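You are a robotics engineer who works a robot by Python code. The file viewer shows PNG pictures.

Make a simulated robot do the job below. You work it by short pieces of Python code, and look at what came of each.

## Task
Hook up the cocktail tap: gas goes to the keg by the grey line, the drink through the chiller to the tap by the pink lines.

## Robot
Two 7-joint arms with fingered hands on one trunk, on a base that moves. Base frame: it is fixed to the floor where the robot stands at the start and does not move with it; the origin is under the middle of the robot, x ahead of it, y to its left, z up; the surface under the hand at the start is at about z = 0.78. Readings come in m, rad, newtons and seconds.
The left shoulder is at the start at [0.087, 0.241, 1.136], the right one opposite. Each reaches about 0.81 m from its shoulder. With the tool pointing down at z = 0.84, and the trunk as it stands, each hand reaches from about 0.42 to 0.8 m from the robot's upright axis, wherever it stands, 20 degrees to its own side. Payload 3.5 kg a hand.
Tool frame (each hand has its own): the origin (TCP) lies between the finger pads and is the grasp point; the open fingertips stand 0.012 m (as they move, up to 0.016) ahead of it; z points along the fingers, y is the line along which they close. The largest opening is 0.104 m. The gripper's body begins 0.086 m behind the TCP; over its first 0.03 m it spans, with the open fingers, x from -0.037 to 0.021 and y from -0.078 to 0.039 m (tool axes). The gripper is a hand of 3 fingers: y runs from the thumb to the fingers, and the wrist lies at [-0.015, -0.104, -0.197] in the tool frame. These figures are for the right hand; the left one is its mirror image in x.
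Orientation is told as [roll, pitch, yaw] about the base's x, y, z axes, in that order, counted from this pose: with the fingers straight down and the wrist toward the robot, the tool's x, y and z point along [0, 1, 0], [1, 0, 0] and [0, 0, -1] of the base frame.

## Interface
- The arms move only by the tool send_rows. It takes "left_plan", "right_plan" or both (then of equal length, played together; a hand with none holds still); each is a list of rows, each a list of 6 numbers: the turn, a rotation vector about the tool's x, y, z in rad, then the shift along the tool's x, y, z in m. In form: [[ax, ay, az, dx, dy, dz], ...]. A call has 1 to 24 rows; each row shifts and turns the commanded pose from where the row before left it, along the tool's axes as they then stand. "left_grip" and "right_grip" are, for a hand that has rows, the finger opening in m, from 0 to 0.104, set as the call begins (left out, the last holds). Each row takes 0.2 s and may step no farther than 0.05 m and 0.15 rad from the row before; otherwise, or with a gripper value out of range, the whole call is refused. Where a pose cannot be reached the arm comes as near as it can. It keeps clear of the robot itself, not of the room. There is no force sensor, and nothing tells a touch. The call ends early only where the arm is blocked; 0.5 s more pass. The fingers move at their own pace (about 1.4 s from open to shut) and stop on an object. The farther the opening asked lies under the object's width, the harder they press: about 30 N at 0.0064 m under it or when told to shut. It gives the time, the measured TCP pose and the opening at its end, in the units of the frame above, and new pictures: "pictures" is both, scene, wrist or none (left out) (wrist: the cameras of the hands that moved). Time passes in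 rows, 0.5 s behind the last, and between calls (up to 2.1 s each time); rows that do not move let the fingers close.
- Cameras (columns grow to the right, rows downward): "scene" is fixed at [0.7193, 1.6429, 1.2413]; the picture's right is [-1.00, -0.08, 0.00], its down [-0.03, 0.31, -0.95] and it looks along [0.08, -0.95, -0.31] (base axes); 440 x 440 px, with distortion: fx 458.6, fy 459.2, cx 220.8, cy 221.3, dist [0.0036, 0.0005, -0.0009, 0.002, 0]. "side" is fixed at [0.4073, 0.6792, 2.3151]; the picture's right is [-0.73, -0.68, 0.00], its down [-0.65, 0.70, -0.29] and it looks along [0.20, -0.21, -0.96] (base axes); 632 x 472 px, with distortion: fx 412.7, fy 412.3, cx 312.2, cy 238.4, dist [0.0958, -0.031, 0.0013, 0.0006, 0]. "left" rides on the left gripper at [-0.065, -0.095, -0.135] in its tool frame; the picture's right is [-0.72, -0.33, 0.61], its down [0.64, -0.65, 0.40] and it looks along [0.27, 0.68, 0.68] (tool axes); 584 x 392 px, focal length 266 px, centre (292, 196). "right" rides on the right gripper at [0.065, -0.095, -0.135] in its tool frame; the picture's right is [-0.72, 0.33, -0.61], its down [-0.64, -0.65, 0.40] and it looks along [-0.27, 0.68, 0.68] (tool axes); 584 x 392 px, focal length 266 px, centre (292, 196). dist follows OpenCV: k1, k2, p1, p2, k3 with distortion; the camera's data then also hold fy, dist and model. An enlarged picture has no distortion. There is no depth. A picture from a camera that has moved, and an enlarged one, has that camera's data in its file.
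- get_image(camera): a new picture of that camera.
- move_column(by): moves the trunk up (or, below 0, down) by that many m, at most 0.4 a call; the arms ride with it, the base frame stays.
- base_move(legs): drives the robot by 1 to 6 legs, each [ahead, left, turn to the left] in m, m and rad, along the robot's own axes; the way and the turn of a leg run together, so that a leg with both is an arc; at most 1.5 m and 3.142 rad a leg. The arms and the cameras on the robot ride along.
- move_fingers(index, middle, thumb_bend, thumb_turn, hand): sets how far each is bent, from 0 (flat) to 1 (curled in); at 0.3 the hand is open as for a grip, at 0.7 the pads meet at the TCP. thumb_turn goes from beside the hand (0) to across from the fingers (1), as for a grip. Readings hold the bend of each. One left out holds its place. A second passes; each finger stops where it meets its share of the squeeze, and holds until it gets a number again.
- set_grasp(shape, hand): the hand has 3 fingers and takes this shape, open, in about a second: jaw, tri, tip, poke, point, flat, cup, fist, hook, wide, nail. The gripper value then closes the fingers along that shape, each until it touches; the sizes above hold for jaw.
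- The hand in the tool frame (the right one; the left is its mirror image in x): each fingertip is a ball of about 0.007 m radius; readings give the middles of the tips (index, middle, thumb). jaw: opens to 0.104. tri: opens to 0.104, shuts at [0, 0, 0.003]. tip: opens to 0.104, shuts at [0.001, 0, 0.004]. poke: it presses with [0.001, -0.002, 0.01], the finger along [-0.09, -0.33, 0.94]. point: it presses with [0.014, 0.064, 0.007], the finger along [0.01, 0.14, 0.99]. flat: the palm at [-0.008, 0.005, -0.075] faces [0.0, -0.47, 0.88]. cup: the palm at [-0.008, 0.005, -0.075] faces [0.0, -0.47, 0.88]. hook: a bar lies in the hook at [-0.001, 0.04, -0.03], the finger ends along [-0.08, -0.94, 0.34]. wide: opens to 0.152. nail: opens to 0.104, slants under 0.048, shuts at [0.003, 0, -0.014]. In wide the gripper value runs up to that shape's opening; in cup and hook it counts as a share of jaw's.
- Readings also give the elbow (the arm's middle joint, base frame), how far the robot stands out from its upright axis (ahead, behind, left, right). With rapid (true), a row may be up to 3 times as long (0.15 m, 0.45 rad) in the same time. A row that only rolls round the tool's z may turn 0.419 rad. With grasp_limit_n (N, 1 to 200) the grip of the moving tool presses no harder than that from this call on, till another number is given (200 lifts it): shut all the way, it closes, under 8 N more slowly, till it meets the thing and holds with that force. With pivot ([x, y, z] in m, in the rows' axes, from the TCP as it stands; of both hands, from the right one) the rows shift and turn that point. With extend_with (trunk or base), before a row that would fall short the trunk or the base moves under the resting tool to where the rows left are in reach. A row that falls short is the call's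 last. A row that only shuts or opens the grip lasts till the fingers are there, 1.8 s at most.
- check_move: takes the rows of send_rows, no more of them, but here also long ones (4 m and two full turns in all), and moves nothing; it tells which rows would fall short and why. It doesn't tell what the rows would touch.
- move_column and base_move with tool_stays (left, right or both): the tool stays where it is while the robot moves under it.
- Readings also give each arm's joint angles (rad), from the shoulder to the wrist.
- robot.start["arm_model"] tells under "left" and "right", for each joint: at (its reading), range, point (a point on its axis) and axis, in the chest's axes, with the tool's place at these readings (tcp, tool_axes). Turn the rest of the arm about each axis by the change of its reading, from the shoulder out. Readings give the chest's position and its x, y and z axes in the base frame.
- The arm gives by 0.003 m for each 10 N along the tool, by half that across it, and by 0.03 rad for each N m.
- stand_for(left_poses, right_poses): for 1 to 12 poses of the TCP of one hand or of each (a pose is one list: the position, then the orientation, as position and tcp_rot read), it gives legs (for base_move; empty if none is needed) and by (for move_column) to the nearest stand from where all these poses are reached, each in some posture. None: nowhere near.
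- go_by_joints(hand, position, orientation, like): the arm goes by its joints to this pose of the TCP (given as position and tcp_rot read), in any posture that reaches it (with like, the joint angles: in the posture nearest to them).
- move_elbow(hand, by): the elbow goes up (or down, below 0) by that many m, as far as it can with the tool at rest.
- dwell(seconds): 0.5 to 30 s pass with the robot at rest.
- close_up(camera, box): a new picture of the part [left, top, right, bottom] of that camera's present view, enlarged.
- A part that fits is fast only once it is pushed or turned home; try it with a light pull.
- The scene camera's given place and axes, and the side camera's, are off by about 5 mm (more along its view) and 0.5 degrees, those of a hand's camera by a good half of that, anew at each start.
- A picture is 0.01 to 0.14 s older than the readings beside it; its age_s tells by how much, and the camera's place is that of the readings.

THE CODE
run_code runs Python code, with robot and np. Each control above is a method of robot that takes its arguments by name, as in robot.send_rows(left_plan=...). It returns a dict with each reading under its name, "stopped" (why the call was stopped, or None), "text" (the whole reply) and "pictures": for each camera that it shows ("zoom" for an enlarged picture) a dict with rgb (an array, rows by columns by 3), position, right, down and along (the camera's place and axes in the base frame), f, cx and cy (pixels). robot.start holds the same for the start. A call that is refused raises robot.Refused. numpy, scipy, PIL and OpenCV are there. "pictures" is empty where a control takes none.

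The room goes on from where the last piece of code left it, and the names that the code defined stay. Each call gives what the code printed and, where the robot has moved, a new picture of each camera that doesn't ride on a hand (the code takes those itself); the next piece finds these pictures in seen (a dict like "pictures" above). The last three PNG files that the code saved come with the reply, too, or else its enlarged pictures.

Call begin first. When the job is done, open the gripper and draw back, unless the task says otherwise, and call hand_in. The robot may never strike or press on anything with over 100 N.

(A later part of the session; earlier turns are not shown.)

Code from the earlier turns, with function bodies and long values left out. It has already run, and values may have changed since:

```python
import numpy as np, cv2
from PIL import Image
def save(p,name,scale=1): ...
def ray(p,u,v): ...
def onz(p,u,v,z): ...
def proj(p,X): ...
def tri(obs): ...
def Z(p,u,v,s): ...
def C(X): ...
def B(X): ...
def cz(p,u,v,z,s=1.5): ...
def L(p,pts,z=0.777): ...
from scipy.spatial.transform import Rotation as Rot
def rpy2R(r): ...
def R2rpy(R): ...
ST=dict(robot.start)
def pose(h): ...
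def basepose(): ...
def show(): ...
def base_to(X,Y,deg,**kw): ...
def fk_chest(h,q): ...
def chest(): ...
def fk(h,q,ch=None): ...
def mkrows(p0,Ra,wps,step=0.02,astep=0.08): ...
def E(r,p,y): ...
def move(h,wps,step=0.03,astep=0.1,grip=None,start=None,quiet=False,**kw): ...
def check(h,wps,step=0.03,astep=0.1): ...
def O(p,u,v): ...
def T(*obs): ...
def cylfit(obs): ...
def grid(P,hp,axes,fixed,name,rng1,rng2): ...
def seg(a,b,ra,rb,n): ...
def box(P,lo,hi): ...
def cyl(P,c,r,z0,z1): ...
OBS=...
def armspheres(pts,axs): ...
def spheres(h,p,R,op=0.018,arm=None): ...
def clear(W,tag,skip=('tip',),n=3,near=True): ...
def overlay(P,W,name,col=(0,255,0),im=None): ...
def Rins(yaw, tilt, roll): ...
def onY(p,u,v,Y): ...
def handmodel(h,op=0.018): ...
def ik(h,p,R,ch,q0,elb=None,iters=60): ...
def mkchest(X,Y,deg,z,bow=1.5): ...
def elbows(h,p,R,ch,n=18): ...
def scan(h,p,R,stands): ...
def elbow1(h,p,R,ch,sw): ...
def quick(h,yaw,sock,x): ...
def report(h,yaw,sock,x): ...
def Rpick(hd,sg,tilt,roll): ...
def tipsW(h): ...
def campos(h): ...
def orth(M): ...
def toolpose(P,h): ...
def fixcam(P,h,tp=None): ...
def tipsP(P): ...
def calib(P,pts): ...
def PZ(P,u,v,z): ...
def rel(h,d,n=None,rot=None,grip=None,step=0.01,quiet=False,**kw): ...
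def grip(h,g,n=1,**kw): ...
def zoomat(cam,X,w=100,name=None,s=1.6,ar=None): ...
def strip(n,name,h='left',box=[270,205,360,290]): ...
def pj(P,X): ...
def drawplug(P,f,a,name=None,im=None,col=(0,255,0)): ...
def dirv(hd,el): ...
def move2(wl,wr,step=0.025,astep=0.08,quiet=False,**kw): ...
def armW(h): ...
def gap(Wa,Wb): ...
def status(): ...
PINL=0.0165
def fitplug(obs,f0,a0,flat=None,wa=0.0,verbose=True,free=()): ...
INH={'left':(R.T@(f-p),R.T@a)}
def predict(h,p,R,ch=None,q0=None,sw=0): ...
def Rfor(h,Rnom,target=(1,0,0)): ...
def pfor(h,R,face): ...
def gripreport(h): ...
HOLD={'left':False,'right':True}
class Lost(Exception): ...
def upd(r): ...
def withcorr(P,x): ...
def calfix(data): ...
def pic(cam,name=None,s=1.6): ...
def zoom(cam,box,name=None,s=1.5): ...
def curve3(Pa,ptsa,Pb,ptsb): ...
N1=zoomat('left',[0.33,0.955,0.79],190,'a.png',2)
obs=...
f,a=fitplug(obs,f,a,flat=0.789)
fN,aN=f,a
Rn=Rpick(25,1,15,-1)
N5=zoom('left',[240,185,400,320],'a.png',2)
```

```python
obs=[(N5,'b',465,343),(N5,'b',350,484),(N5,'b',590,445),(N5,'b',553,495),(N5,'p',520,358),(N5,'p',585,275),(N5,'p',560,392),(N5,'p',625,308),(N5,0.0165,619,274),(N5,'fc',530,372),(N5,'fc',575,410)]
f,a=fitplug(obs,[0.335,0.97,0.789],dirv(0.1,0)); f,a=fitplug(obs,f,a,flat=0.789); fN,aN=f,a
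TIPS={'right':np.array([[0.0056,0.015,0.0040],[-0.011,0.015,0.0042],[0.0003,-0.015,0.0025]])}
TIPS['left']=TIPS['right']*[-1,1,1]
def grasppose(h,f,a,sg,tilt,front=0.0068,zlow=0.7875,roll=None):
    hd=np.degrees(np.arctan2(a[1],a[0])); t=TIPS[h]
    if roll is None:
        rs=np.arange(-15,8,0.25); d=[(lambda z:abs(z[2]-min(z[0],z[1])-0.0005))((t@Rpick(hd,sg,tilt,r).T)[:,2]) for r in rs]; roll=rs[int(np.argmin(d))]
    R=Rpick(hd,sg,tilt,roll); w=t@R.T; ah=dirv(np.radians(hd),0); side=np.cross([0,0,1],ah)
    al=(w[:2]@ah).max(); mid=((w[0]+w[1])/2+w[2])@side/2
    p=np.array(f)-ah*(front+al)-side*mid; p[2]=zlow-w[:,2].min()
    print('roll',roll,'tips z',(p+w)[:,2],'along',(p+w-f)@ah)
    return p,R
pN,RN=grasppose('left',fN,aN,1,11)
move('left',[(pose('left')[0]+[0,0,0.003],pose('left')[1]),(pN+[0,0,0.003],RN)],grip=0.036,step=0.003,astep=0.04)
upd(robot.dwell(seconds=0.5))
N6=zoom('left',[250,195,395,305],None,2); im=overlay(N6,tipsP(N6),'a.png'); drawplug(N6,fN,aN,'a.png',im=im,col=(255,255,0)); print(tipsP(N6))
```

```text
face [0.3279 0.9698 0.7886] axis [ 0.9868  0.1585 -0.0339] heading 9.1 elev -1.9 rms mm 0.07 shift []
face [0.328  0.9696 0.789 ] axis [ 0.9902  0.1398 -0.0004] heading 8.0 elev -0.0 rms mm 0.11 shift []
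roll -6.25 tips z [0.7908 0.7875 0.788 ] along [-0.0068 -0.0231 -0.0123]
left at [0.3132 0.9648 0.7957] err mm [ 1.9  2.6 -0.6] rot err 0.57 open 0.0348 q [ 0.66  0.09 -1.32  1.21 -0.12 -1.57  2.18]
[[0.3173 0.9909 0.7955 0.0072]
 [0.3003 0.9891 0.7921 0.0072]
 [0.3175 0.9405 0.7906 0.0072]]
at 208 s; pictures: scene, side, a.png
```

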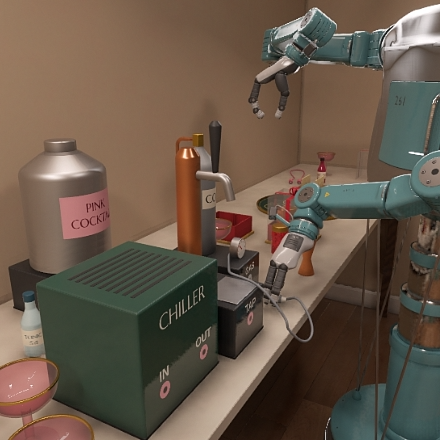

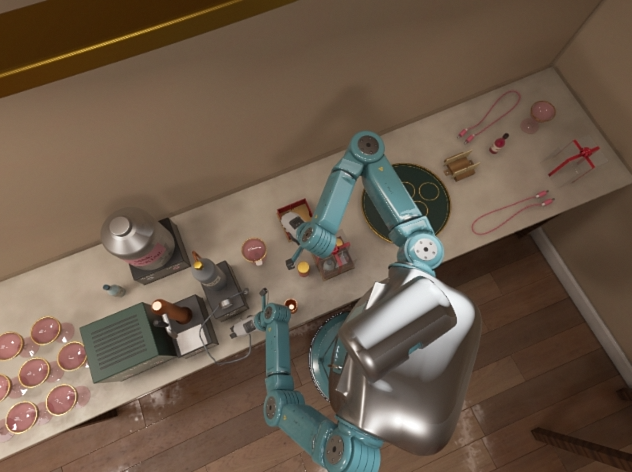

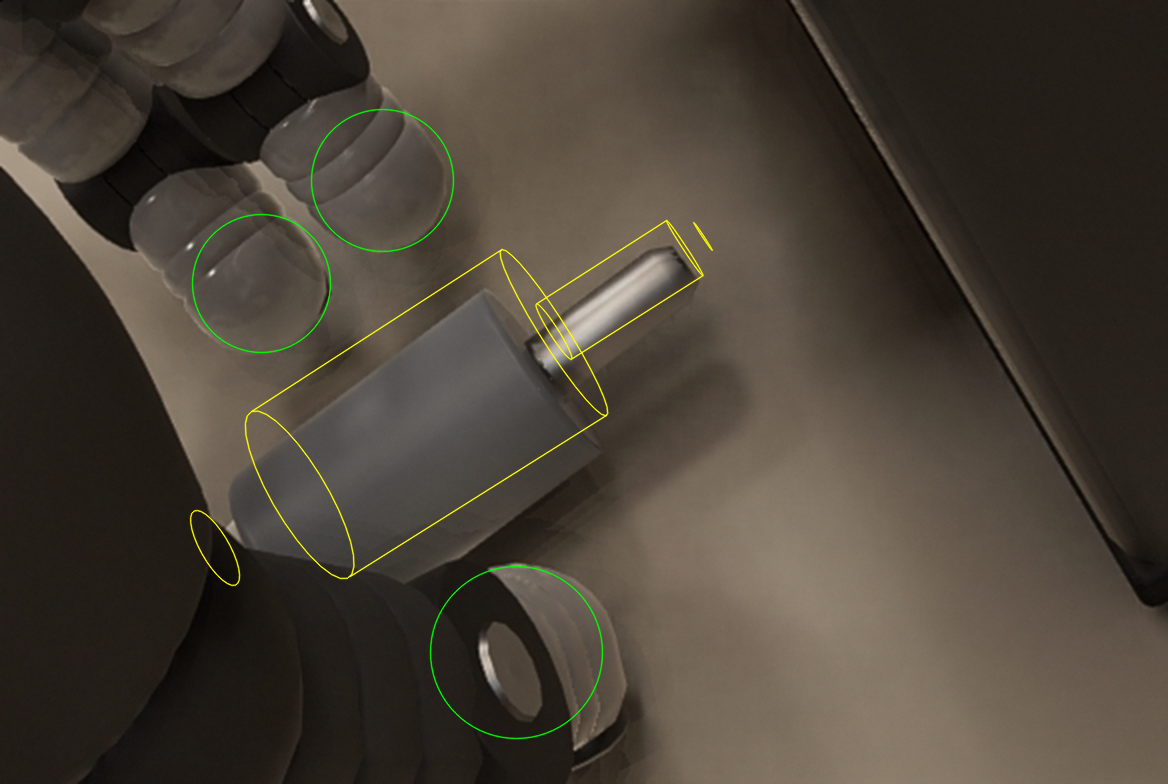

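```python
obs=[(N6,'b',478,293),(N6,'b',245,470),(N6,'b',595,456),(N6,'b',410,578),(N6,'p',535,335),(N6,'p',645,254),(N6,'p',560,376),(N6,'p',675,297),(N6,0.0165,685,257),(N6,'rc',230,500)]
f,a=fitplug(obs,fN,aN); f,a=fitplug(obs,f,a,flat=0.789); fN,aN=f,a
pN,RN=grasppose('left',fN,aN,1,11)
move('left',[(pN+[0,0,0.002],RN),(pN,RN)],start=N6['tp'],step=0.002,astep=0.03)
upd(robot.dwell(seconds=0.5))
N7=zoom('left',[250,195,395,305],None,2); im=overlay(N7,tipsP(N7),'a.png'); drawplug(N7,fN,aN,'a.png',im=im,col=(255,255,0)); print(tipsP(N7))
grip('left',0.0,grasp_limit_n=10); upd(robot.dwell(seconds=0.5))
N8=zoom('left',[270,205,360,290],'b.png',2); print(ST['left_opening'],ST['left_fingertips'])
rel('left',[0,0,0.012],step=0.004); upd(robot.dwell(seconds=0.5))
N9=zoom('left',[270,205,360,290],'c.png',2); print(ST['left_opening'],ST['left_fingertips'])
```

```text
face [0.3262 0.9648 0.7915] axis [0.9753 0.2203 0.0128] heading 12.7 elev 0.7 rms mm 0.49 shift []
face [0.3253 0.9666 0.789 ] axis [ 0.9733  0.2297 -0.0001] heading 13.3 elev -0.0 rms mm 0.49 shift []
roll -6.25 tips z [0.7908 0.7875 0.788 ] along [-0.0068 -0.0231 -0.0123]
left at [0.3138 0.9638 0.7944] err mm [-1.1 -0.6 -2.3] rot err 0.3 open 0.0358 q [ 0.66  0.02 -1.29  1.12 -0.13 -1.61  2.23]
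[[0.3147 0.9891 0.7943 0.0072]
 [0.298  0.9857 0.791  0.0072]
 [0.3193 0.9398 0.7883 0.0072]]
left open 0.0109 tips [[-0.0051, 0.0092, 0.0041], [0.0111, 0.01, 0.0038], [0.0005, -0.0174, 0.0029]] bend [0.68, 0.68, 0.63, 1.0]
0.0108 [[-0.0059, 0.0097, 0.0037], [0.0109, 0.0103, 0.0041], [0.0005, -0.0174, 0.0029]]
left at [0.3135 0.9624 0.804 ] err mm [ 1.9 -0.6  2.9] rot err 0.38 open 0.0082 q [ 0.66  0.03 -1.28  1.16 -0.13 -1.65  2.22]
0.0088 [[-0.0062, 0.0101, 0.0051], [0.0112, 0.0115, 0.0047], [0.0014, -0.0175, 0.0031]]
at 214 s; pictures: scene, side, a.png, b.png, c.png
```

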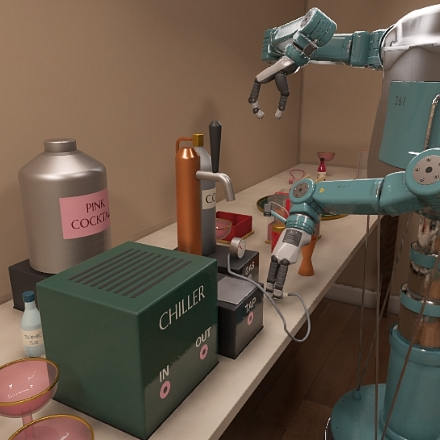

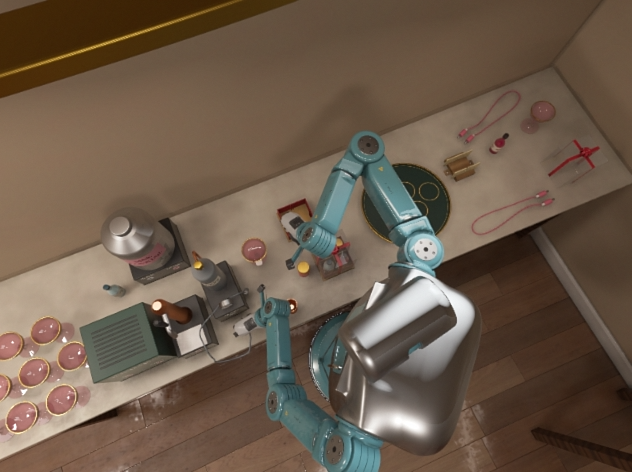

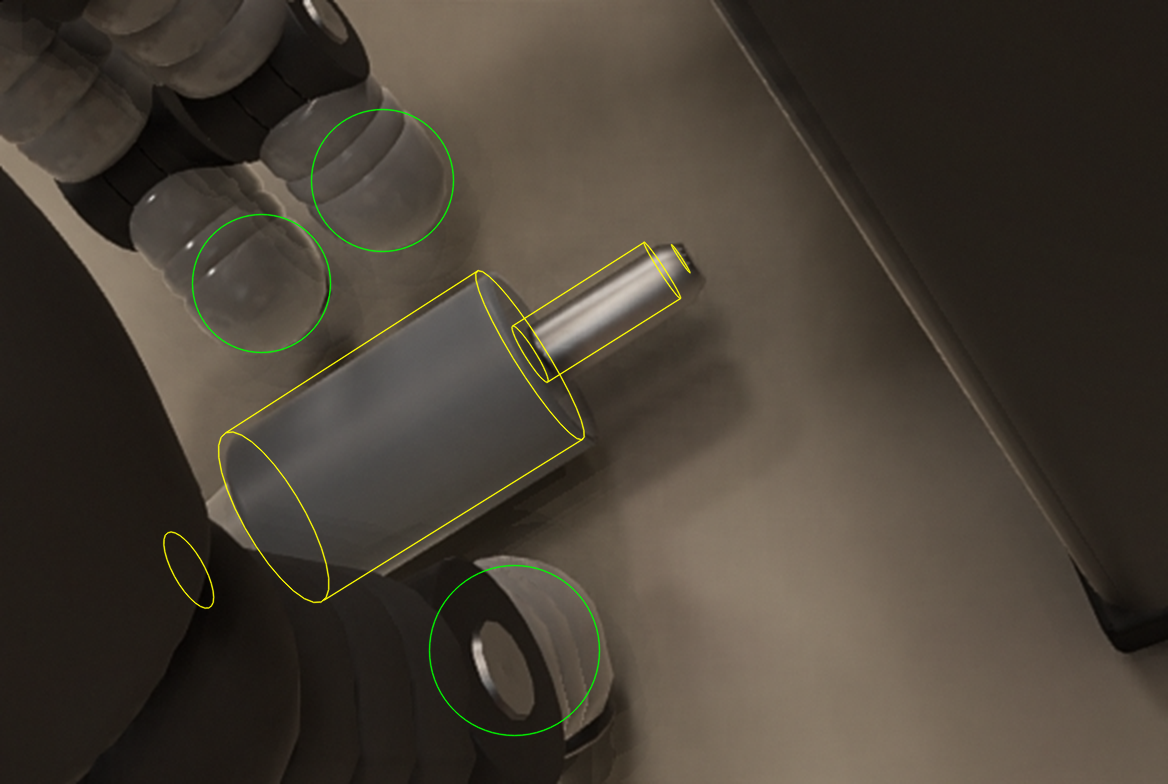

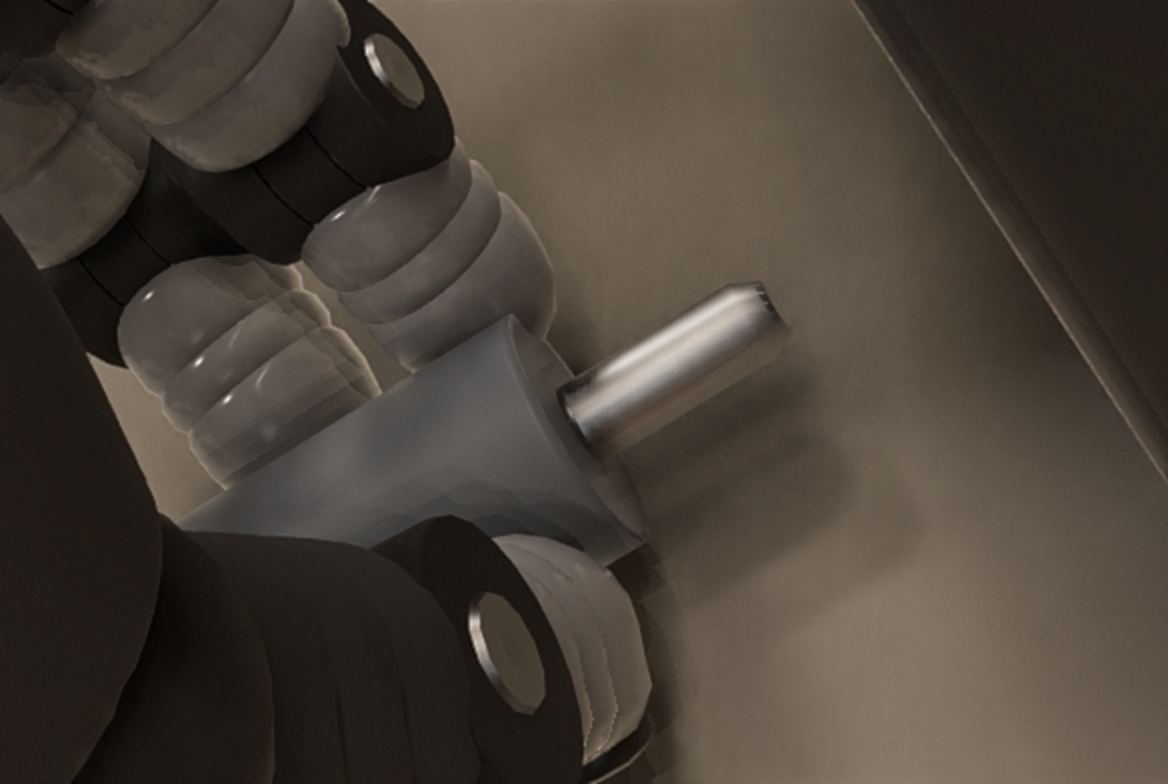

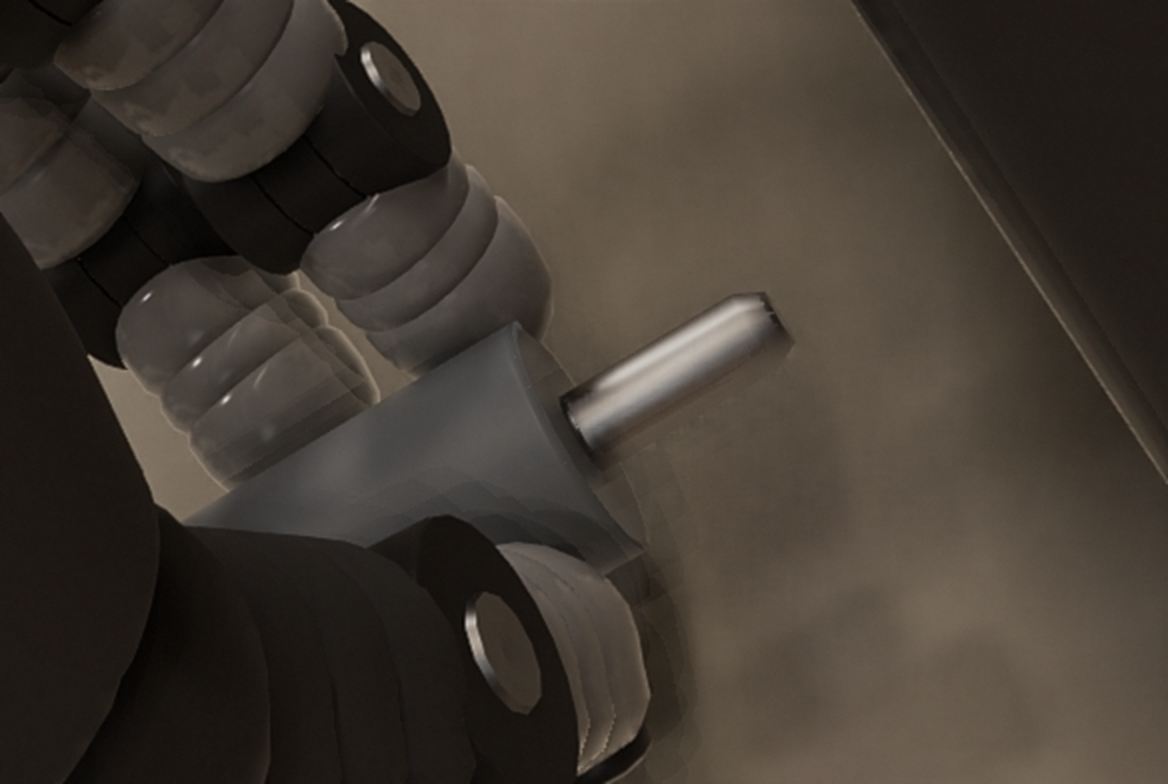

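```python
def snap(h,box=None,sc=0.5):
    box=box or ([270,205,360,290] if h=='left' else [235,205,325,290])
    P=zoom(h,box); return cv2.resize(P['rgb'][:,84:500],None,fx=sc*1.3,fy=sc*1.3,interpolation=cv2.INTER_AREA)
S3=zoomat('scene',pose('left')[0],40,'b.png',2)
ims=[snap('left')]; p0,R0_=pose('left')
for i in range(9):
    d=np.array([0,0.015,0.004])*(1 if i%2==0 else -1)
    move('left',[(p0+d*0.5+[0,0,0.002],R0_),(p0,R0_)],step=0.002,quiet=True); upd(robot.dwell(seconds=4))
    print(ST['time'],ST['left_opening'],np.array(ST['left_fingertips']).ravel(),ST['left_bend']); ims.append(snap('left'))
    if ST['left_opening']<0.002: break
while len(ims)<10: ims.append(ims[0]*0)
Image.fromarray(np.vstack([np.hstack(ims[:5]),np.hstack(ims[5:10])])).save('a.png')
```

```text
220.2 0.0088 [-0.0062  0.0101  0.0051  0.0112  0.0115  0.0047  0.0014 -0.0175  0.0031] [0.67, 0.67, 0.64, 1.0]
226.3 0.0096 [-0.0063  0.0087  0.004   0.0112  0.0115  0.0047  0.0014 -0.0175  0.0031] [0.68, 0.67, 0.63, 1.0]
232.8 0.0096 [-0.0063  0.0087  0.004   0.0112  0.0115  0.0047  0.0014 -0.0175  0.0031] [0.68, 0.67, 0.63, 1.0]
238.6 0.0096 [-0.0063  0.0087  0.004   0.0112  0.0115  0.0047  0.0014 -0.0175  0.0031] [0.68, 0.67, 0.63, 1.0]
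244.9 0.0092 [-0.0039  0.0098  0.0043  0.0112  0.0115  0.0047  0.0011 -0.0182  0.0047] [0.68, 0.67, 0.66, 1.0]
251.1 0.0095 [-0.0039  0.0098  0.0043  0.0098  0.0111  0.0038  0.0013 -0.0176  0.0031] [0.68, 0.67, 0.64, 1.0]
257.3 0.0095 [-0.0039  0.0098  0.0043  0.0098  0.0111  0.0038  0.0013 -0.0176  0.0031] [0.68, 0.67, 0.64, 1.0]
263.2 0.01 [-0.0065  0.0094  0.0043  0.012   0.0114  0.0041  0.0013 -0.0176  0.0031] [0.68, 0.67, 0.63, 1.0]
269.5 0.0105 [-0.0064  0.0081  0.0039  0.012   0.0114  0.0041  0.0013 -0.0176  0.0031] [0.69, 0.67, 0.63, 1.0]
at 270 s; pictures: scene, side, b.png, a.png
```

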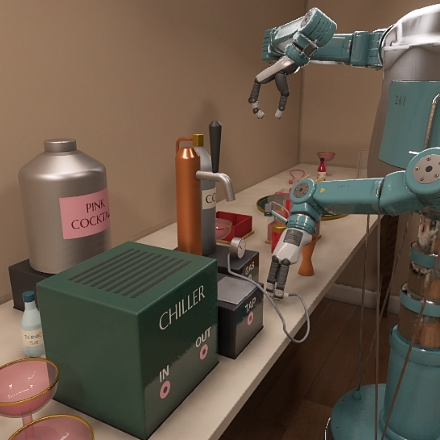

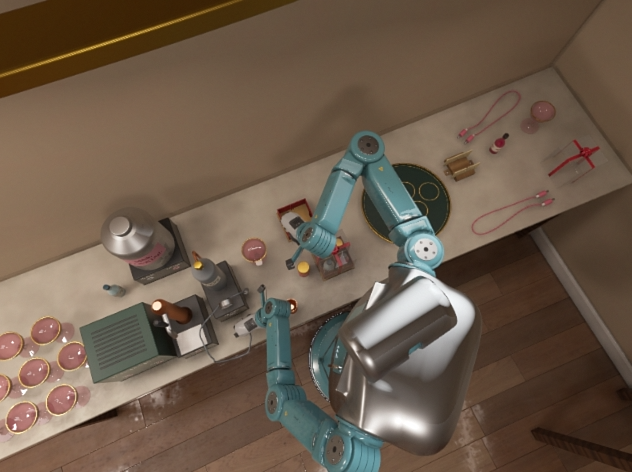

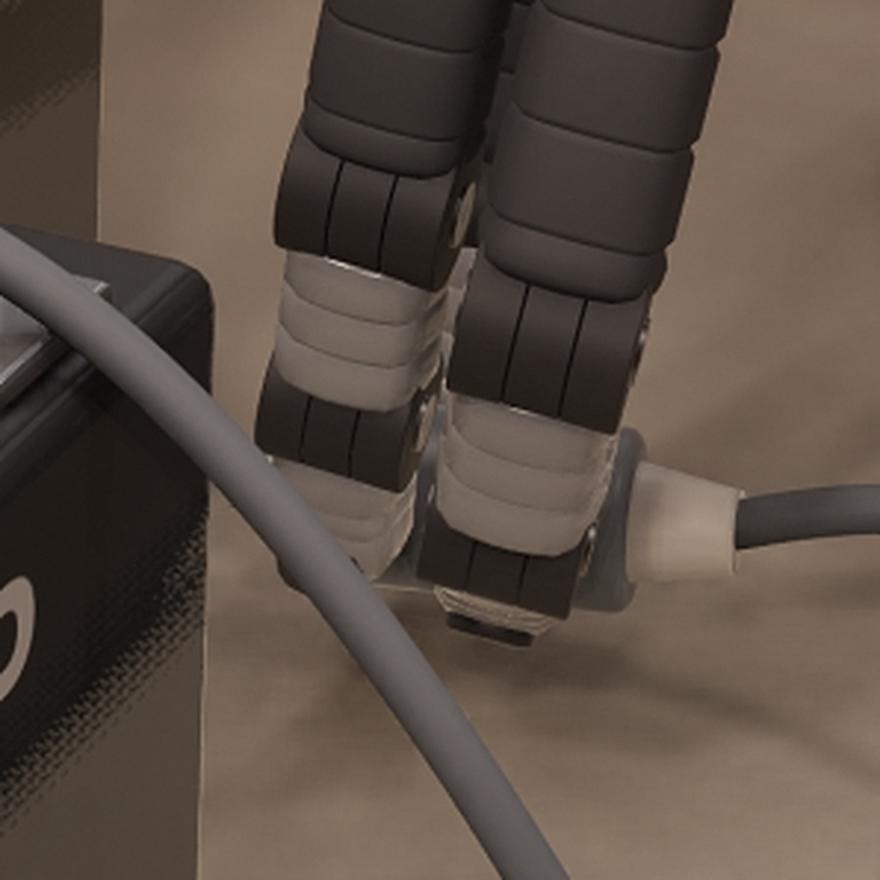

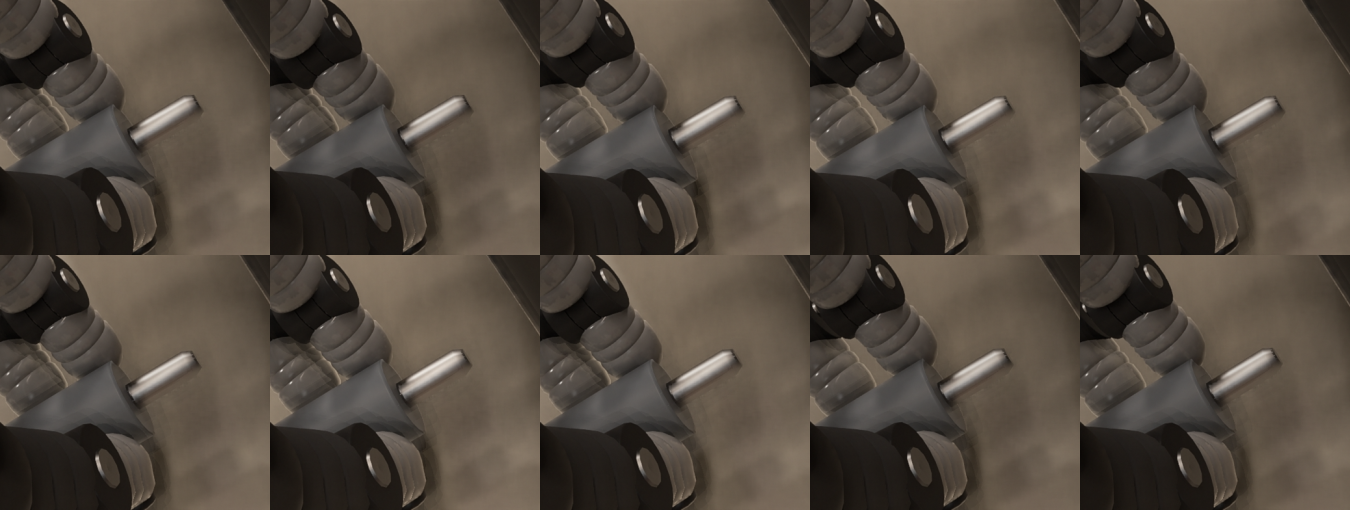

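```python
HOLD['left']=True
N10=zoom('left',[270,205,360,290],'c.png',2)
INH['left']=(np.array([-0.0115,-0.0045,0.005]),np.array([-0.98,0.0,0.19])/np.linalg.norm([-0.98,0,0.19]))
AG=dirv(np.radians(3.0),0)
RG=Rfor('left',Rins(90,11,-3),AG)
move('left',[(pfor('left',RG,[0.315,0.975,0.82]),RG),(pfor('left',RG,[0.305,0.9805,0.83]),RG)],step=0.005,astep=0.03)
upd(robot.dwell(seconds=1))
I1=zoom('left',[275,150,425,300],'a.png',2)
I2=zoom('scene',[240,255,300,315],'b.png',2)
I3=zoomat('side',[0.35,0.983,0.83],50,'c.png',1.5); status()
```

```text
left at [0.2935 0.9836 0.8322] err mm [-1.   0.6  0.8] rot err 0.21 open 0.01 q [ 0.68  0.26 -1.28  1.49 -0.04 -1.61  2.06]
L [(0.0438, 'counter', 'finger'), (0.0449, 'tapbase', 'finger')] R [(0.2371, 'gift', 'finger'), (0.2385, 'wall', 'elbow')] arms gap 0.238
at 273 s; pictures: scene, side, a.png, b.png, c.png
```

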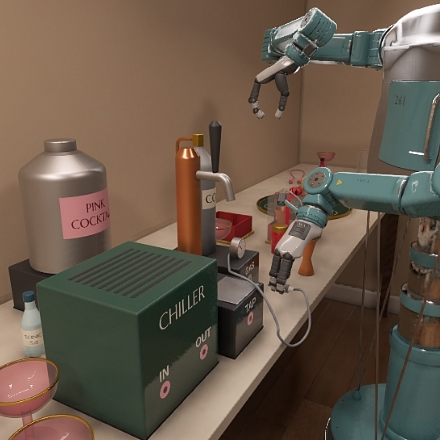

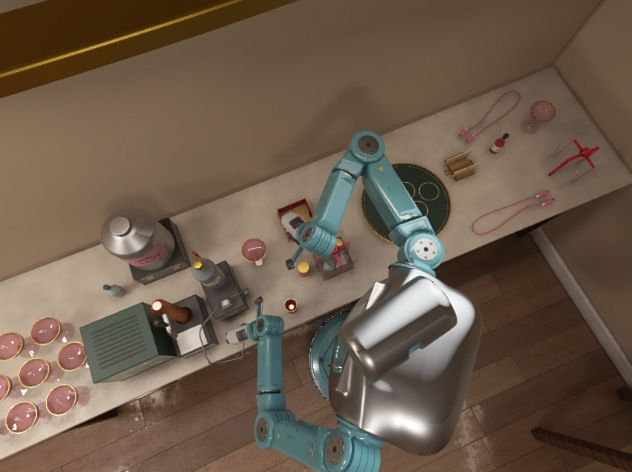

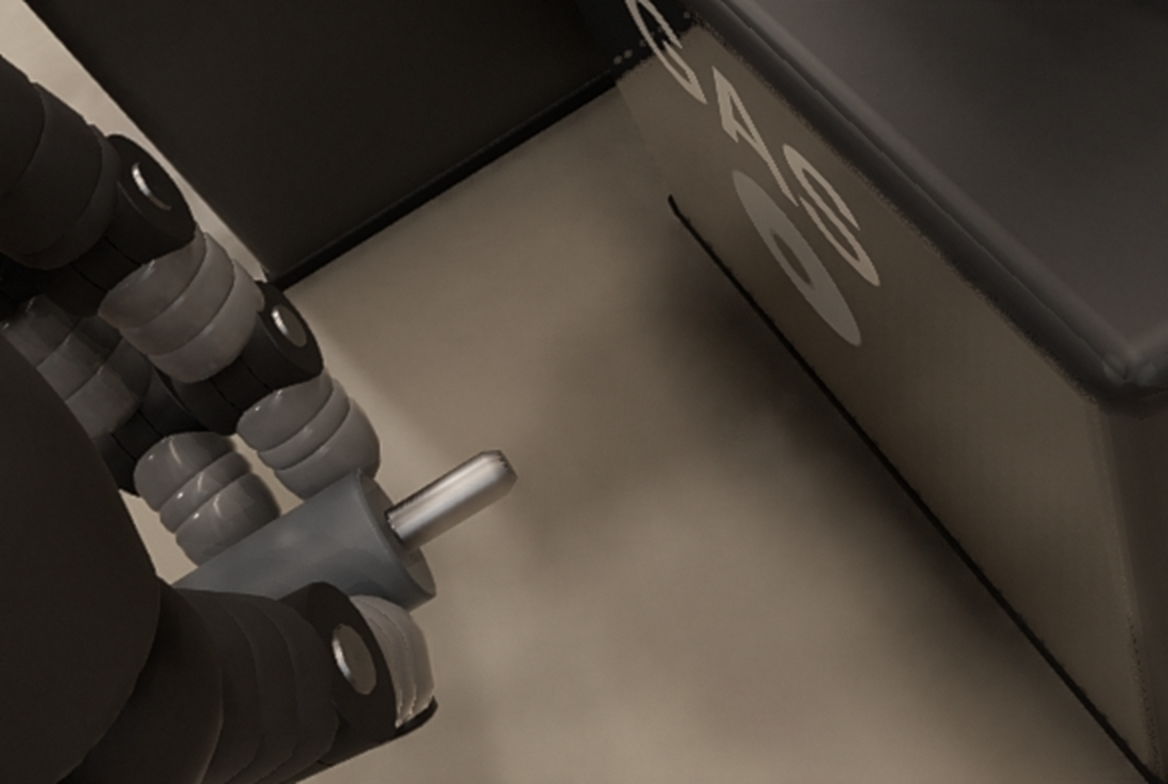

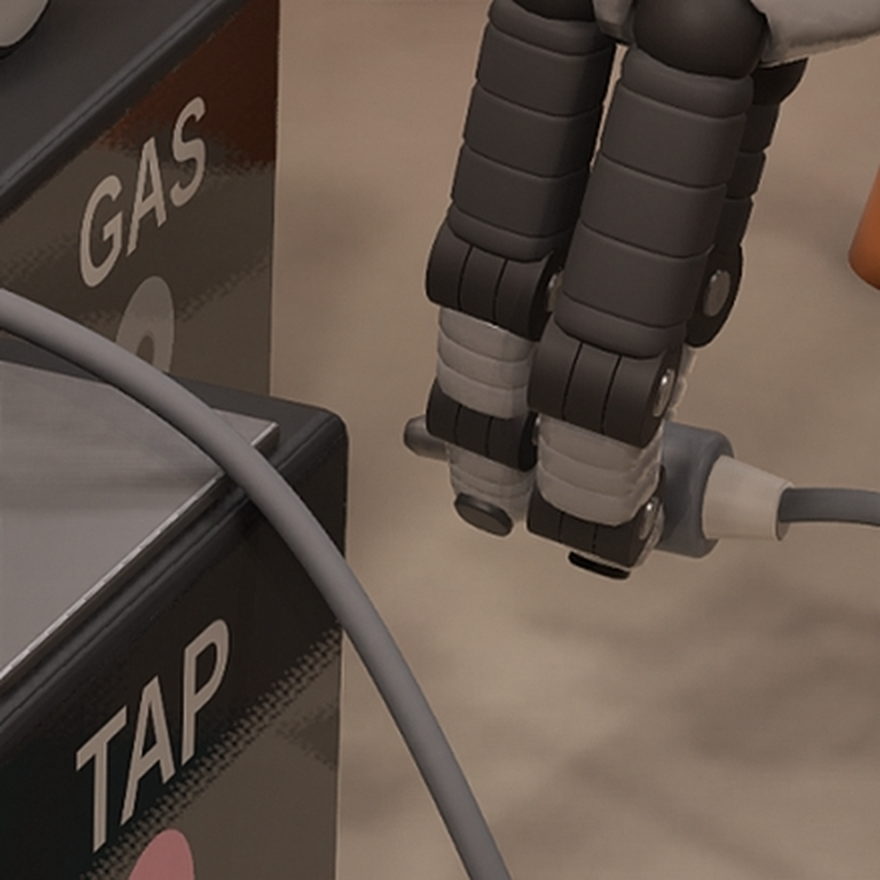

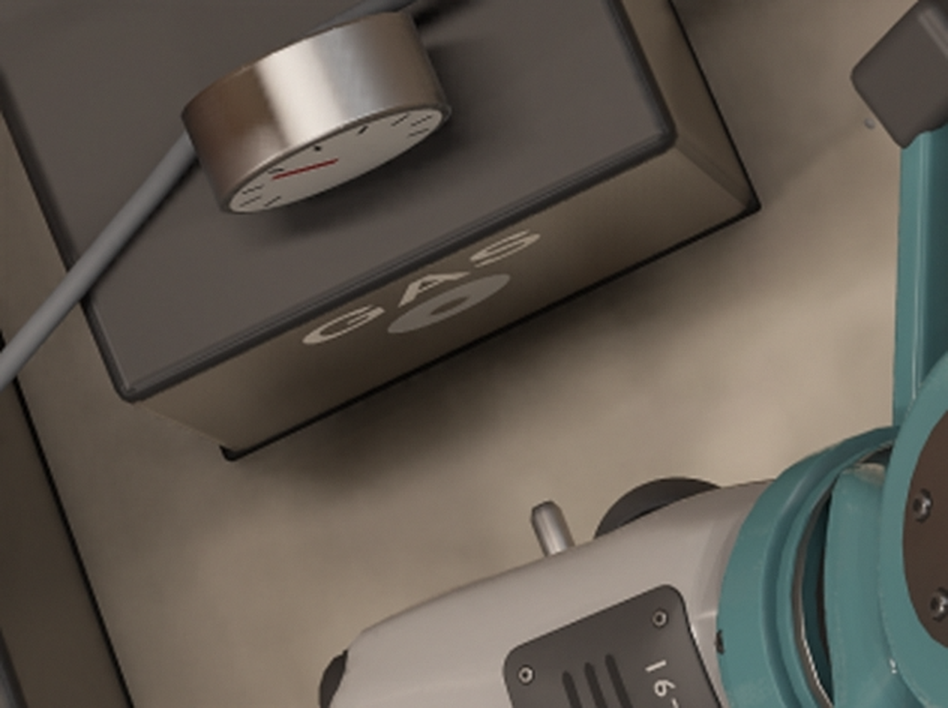

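```python
def align(obs,X=None):
    # shift each camera so that all its rays meet in one point
    Xs,res=T(*obs); X=Xs if X is None else np.array(X); out=[]
    for P,u,v in obs:
        o,d=ray(*O(P,u,v)); e=(B(X)-o)-d*((B(X)-o)@d); Q=dict(P); Q['position']=P['position']+e; out.append(Q)
    print('socket',Xs,res); return X,out
SG,(J1,J2,J3)=align([(I1,795,259),(I2,146,351),(I3,448,303)])
print('pin tip',T((J1,508,462),(J2,405,431),(J3,541,504)))
obs=[(J1,'b',352,474),(J1,'b',190,575),(J1,'b',430,601),(J1,'p',392,507),(J1,'p',478,455),(J1,'p',420,546),(J1,'p',505,495),(J1,0.0165,508,462),(J2,0.0165,405,431),(J2,-0.039,786,510),(J2,'b',680,424),(J2,'b',675,554),(J3,0.0165,541,504),(J3,'p',533,525),(J3,'p',545,555),(J3,'p',560,512),(J3,'p',574,545)]
f,a=fitplug(obs,[0.305,0.98,0.83],AG)
drawplug(J1,f,a,'a.png'); drawplug(J2,f,a,'b.png')
def offsets(f,a,Sx,ax):
    tip=f+a*PINL; d=tip-Sx; lat=d-ax*(d@ax); print('gap mm',round(-(d@ax)*1000,1),'lateral mm',(lat*1000).round(1),'angle deg',np.degrees(np.cross(a,ax)).round(1)); return lat
offsets(f,a,SG,AG)
p,R=I1['tp']; print(R.T@(f-p),R.T@a)
print('stand edge',np.degrees(np.arctan2(*(lambda d:(-d[0],d[1]))(PZ(I3,227,461,0.78)-PZ(I3,761,209,0.78)))))
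```

```text
socket [0.3614 0.9836 0.8305] [0.6 0.8 0.8]
pin tip (array([0.3207, 0.9813, 0.8262]), array([0.7, 0.7, 0.5]))
face [0.3041 0.9805 0.8262] axis [0.9995 0.0299 0.0116] heading 1.7 elev 0.7 rms mm 0.29 shift []
gap mm 41.0 lateral mm [ 0.  -0.4 -4.1] angle deg [-0.   0.7  1.3]
[-0.0084 -0.0041  0.0073] [-0.9836 -0.0224  0.1788]
stand edge 2.602694041442869
at 273 s; pictures: a.png, b.png
```

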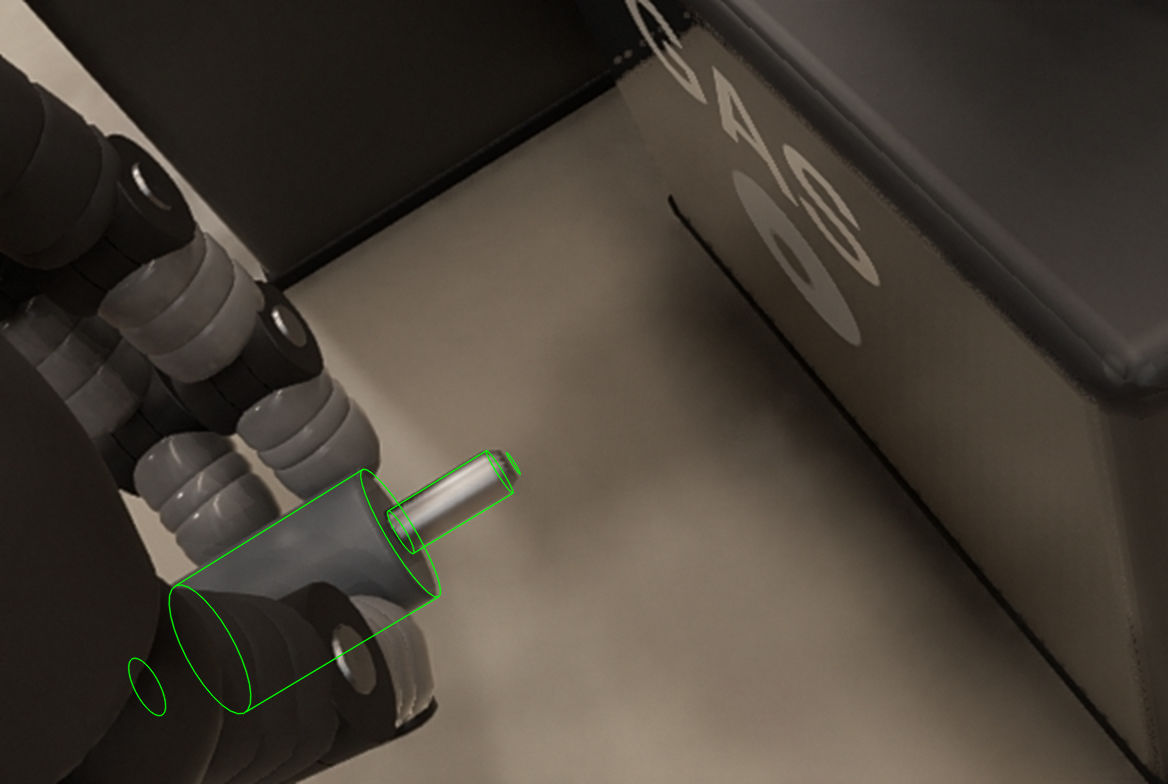

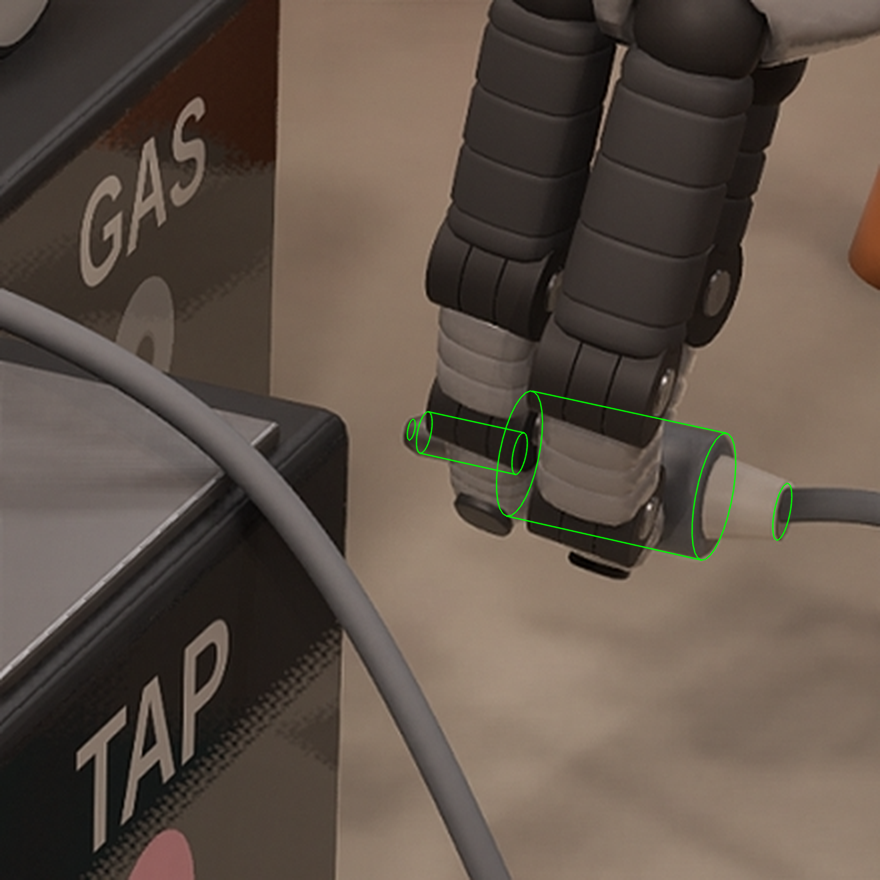

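```python
INH['left']=(R.T@(f-p),R.T@a)
AG=dirv(np.radians(2.8),0)
def correct(h,f,a,Sx,ax,gap,tp,gain=1.0,step=0.004,first_lateral=True):
    p,R=tp; v=np.cross(a,ax)*gain; Rm=Rot.from_rotvec(v).as_matrix(); tip=f+a*PINL
    tgt=Sx-ax*gap; d=tgt-tip; lat=d-ax*(d@ax)
    w=[(tip+lat+Rm@(p-tip),Rm@R)] if first_lateral else []
    w.append((tgt+Rm@(p-tip),Rm@R))
    return move(h,w,start=tp,step=step,astep=0.02)
correct('left',f,a,SG,AG,0.004,I1['tp'])
upd(robot.dwell(seconds=0.5))
I1=zoom('left',[280,180,380,280],'a.png',2)
I2=zoom('scene',[235,250,285,300],'b.png',2)
I3=zoomat('side',[0.35,0.983,0.83],50,'c.png',1.5); status()
```

```text
left at [0.3298 0.9852 0.8361] err mm [1.3 0.5 0.3] rot err 0.18 open 0.0108 q [ 0.74  0.15 -1.27  1.32 -0.01 -1.58  2.04]
L [(0.0192, 'gasbase', 'finger'), (0.0412, 'gauge', 'finger')] R [(0.2371, 'gift', 'finger'), (0.2384, 'wall', 'elbow')] arms gap 0.215
at 276 s; pictures: scene, side, a.png, b.png, c.png
```

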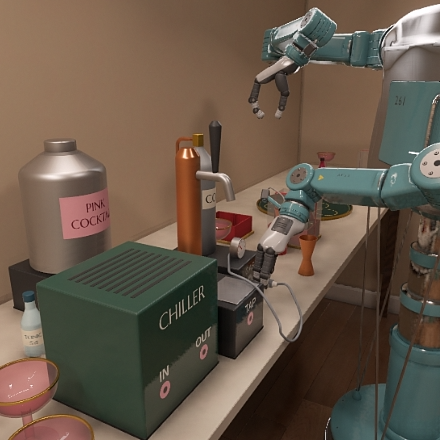

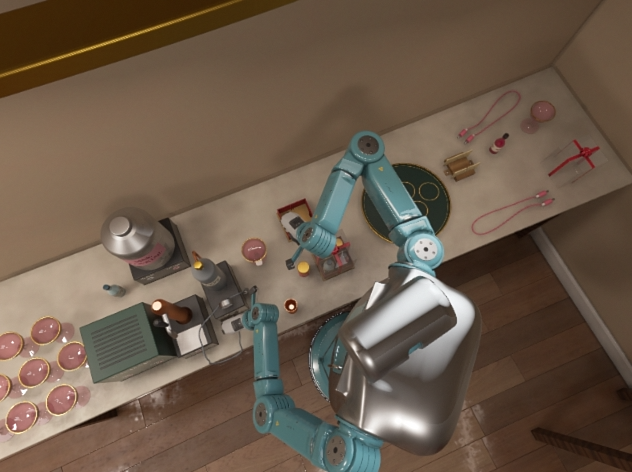

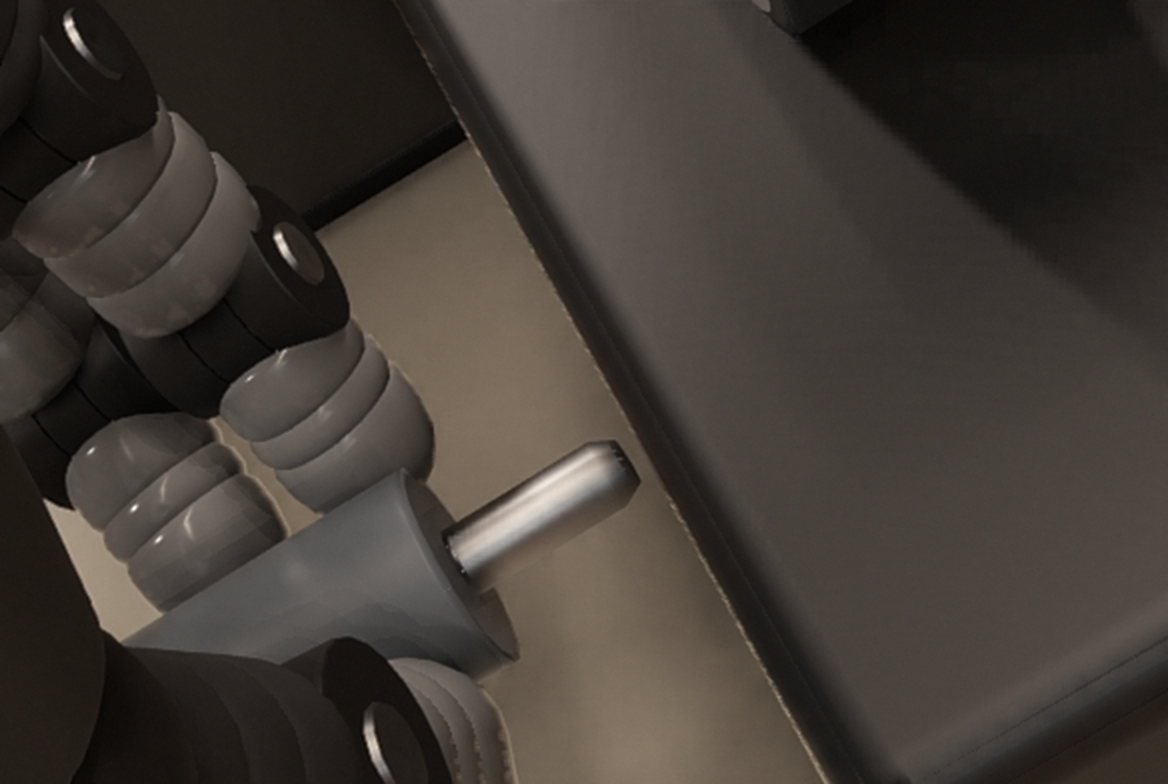

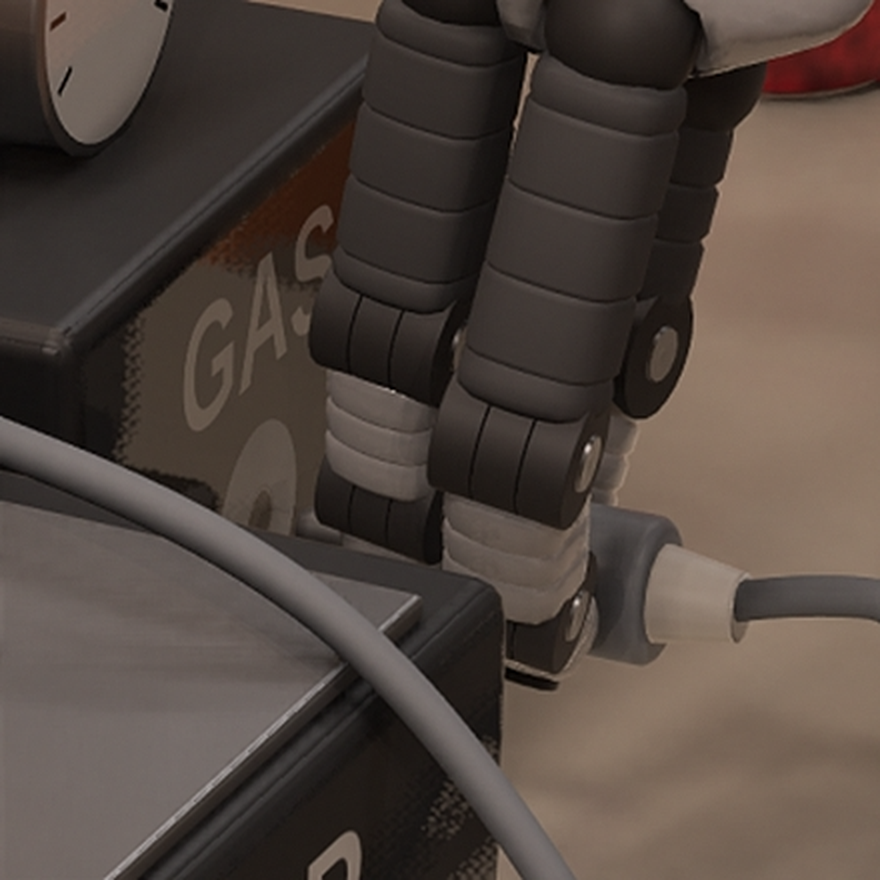

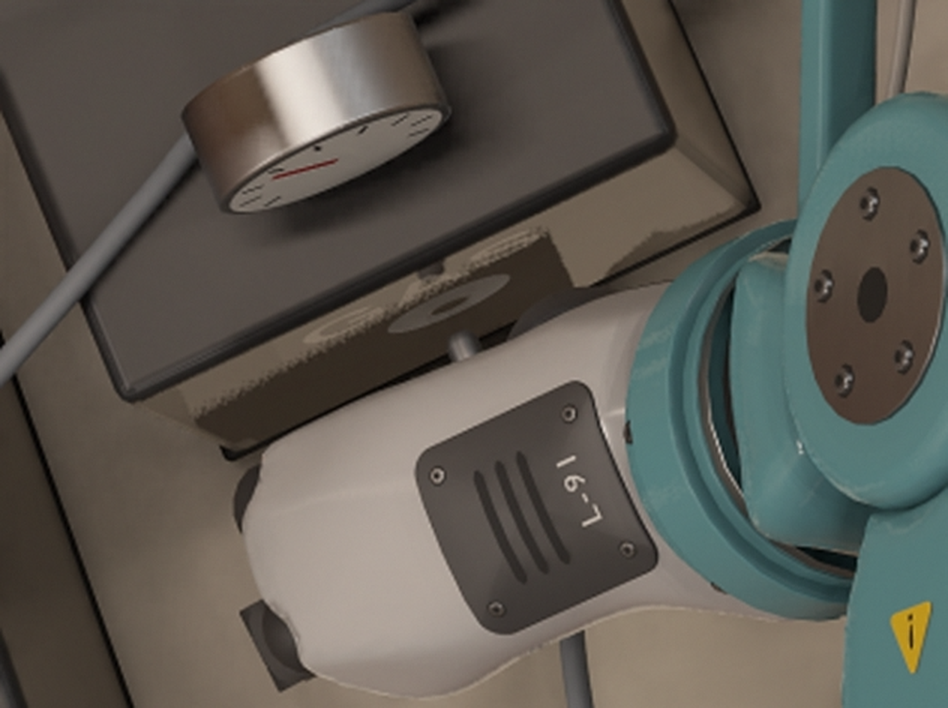

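```python
SG,(J2,J3)=align([(I2,261,511),(I3,448,303)])
tip,res=T((J2,299,523),(J3,458,334)); print(tip,res); d=tip-SG; print('gap',-(d@AG)*1000,'lat',(d-AG*(d@AG))*1000)
f,a=fitplug([(J2,0.0165,299,523),(J2,-0.039,741,606),(J2,'b',630,510),(J2,'b',620,660),(J3,0.0165,458,334)],tip-AG*PINL,AG,wa=0.02); offsets(f,a,SG,AG)
```

```text
socket [0.3612 0.9841 0.8307] [0.5 0.5]
[0.3555 0.9845 0.8304] [0.4 0.4]
gap 5.664373824007407 lat [-0.0327  0.6685 -0.2784]
face [0.3389 0.9835 0.8306] axis [ 0.9983  0.0572 -0.0053] heading 3.3 elev -0.3 rms mm 0.17 shift []
gap mm 5.7 lateral mm [-0.   0.6 -0.2] angle deg [ 0.  -0.3 -0.5]
at 276 s; pictures: none, as the robot has not moved
```

```python
rel('left',[0,-0.0005,0.0002],n=1)
rel('left',AG*0.011,step=0.002)
upd(robot.dwell(seconds=0.5))
I1=zoom('left',[280,180,380,280],'a.png',1.5)
I2=zoom('scene',[235,250,285,300],'b.png',2)
I3=zoomat('side',[0.35,0.983,0.83],50,'c.png',1.5); print(ST['left_opening'],ST['left_fingertips'])
```

```text
left at [0.3296 0.9854 0.8362] err mm [ 0.  -0.5  0.2] rot err 0.0 open 0.0108 q [ 0.74  0.15 -1.27  1.33 -0.01 -1.58  2.04]
left at [0.3397 0.9856 0.836 ] err mm [0.9 0.4 0.2] rot err 0.24 open 0.0108 q [ 0.76  0.12 -1.27  1.27 -0.01 -1.57  2.04]
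0.0104 [[-0.0061, 0.0098, 0.0034], [0.012, 0.0107, 0.0044], [0.0013, -0.0176, 0.0031]]
at 279 s; pictures: scene, side, a.png, b.png, c.png
```

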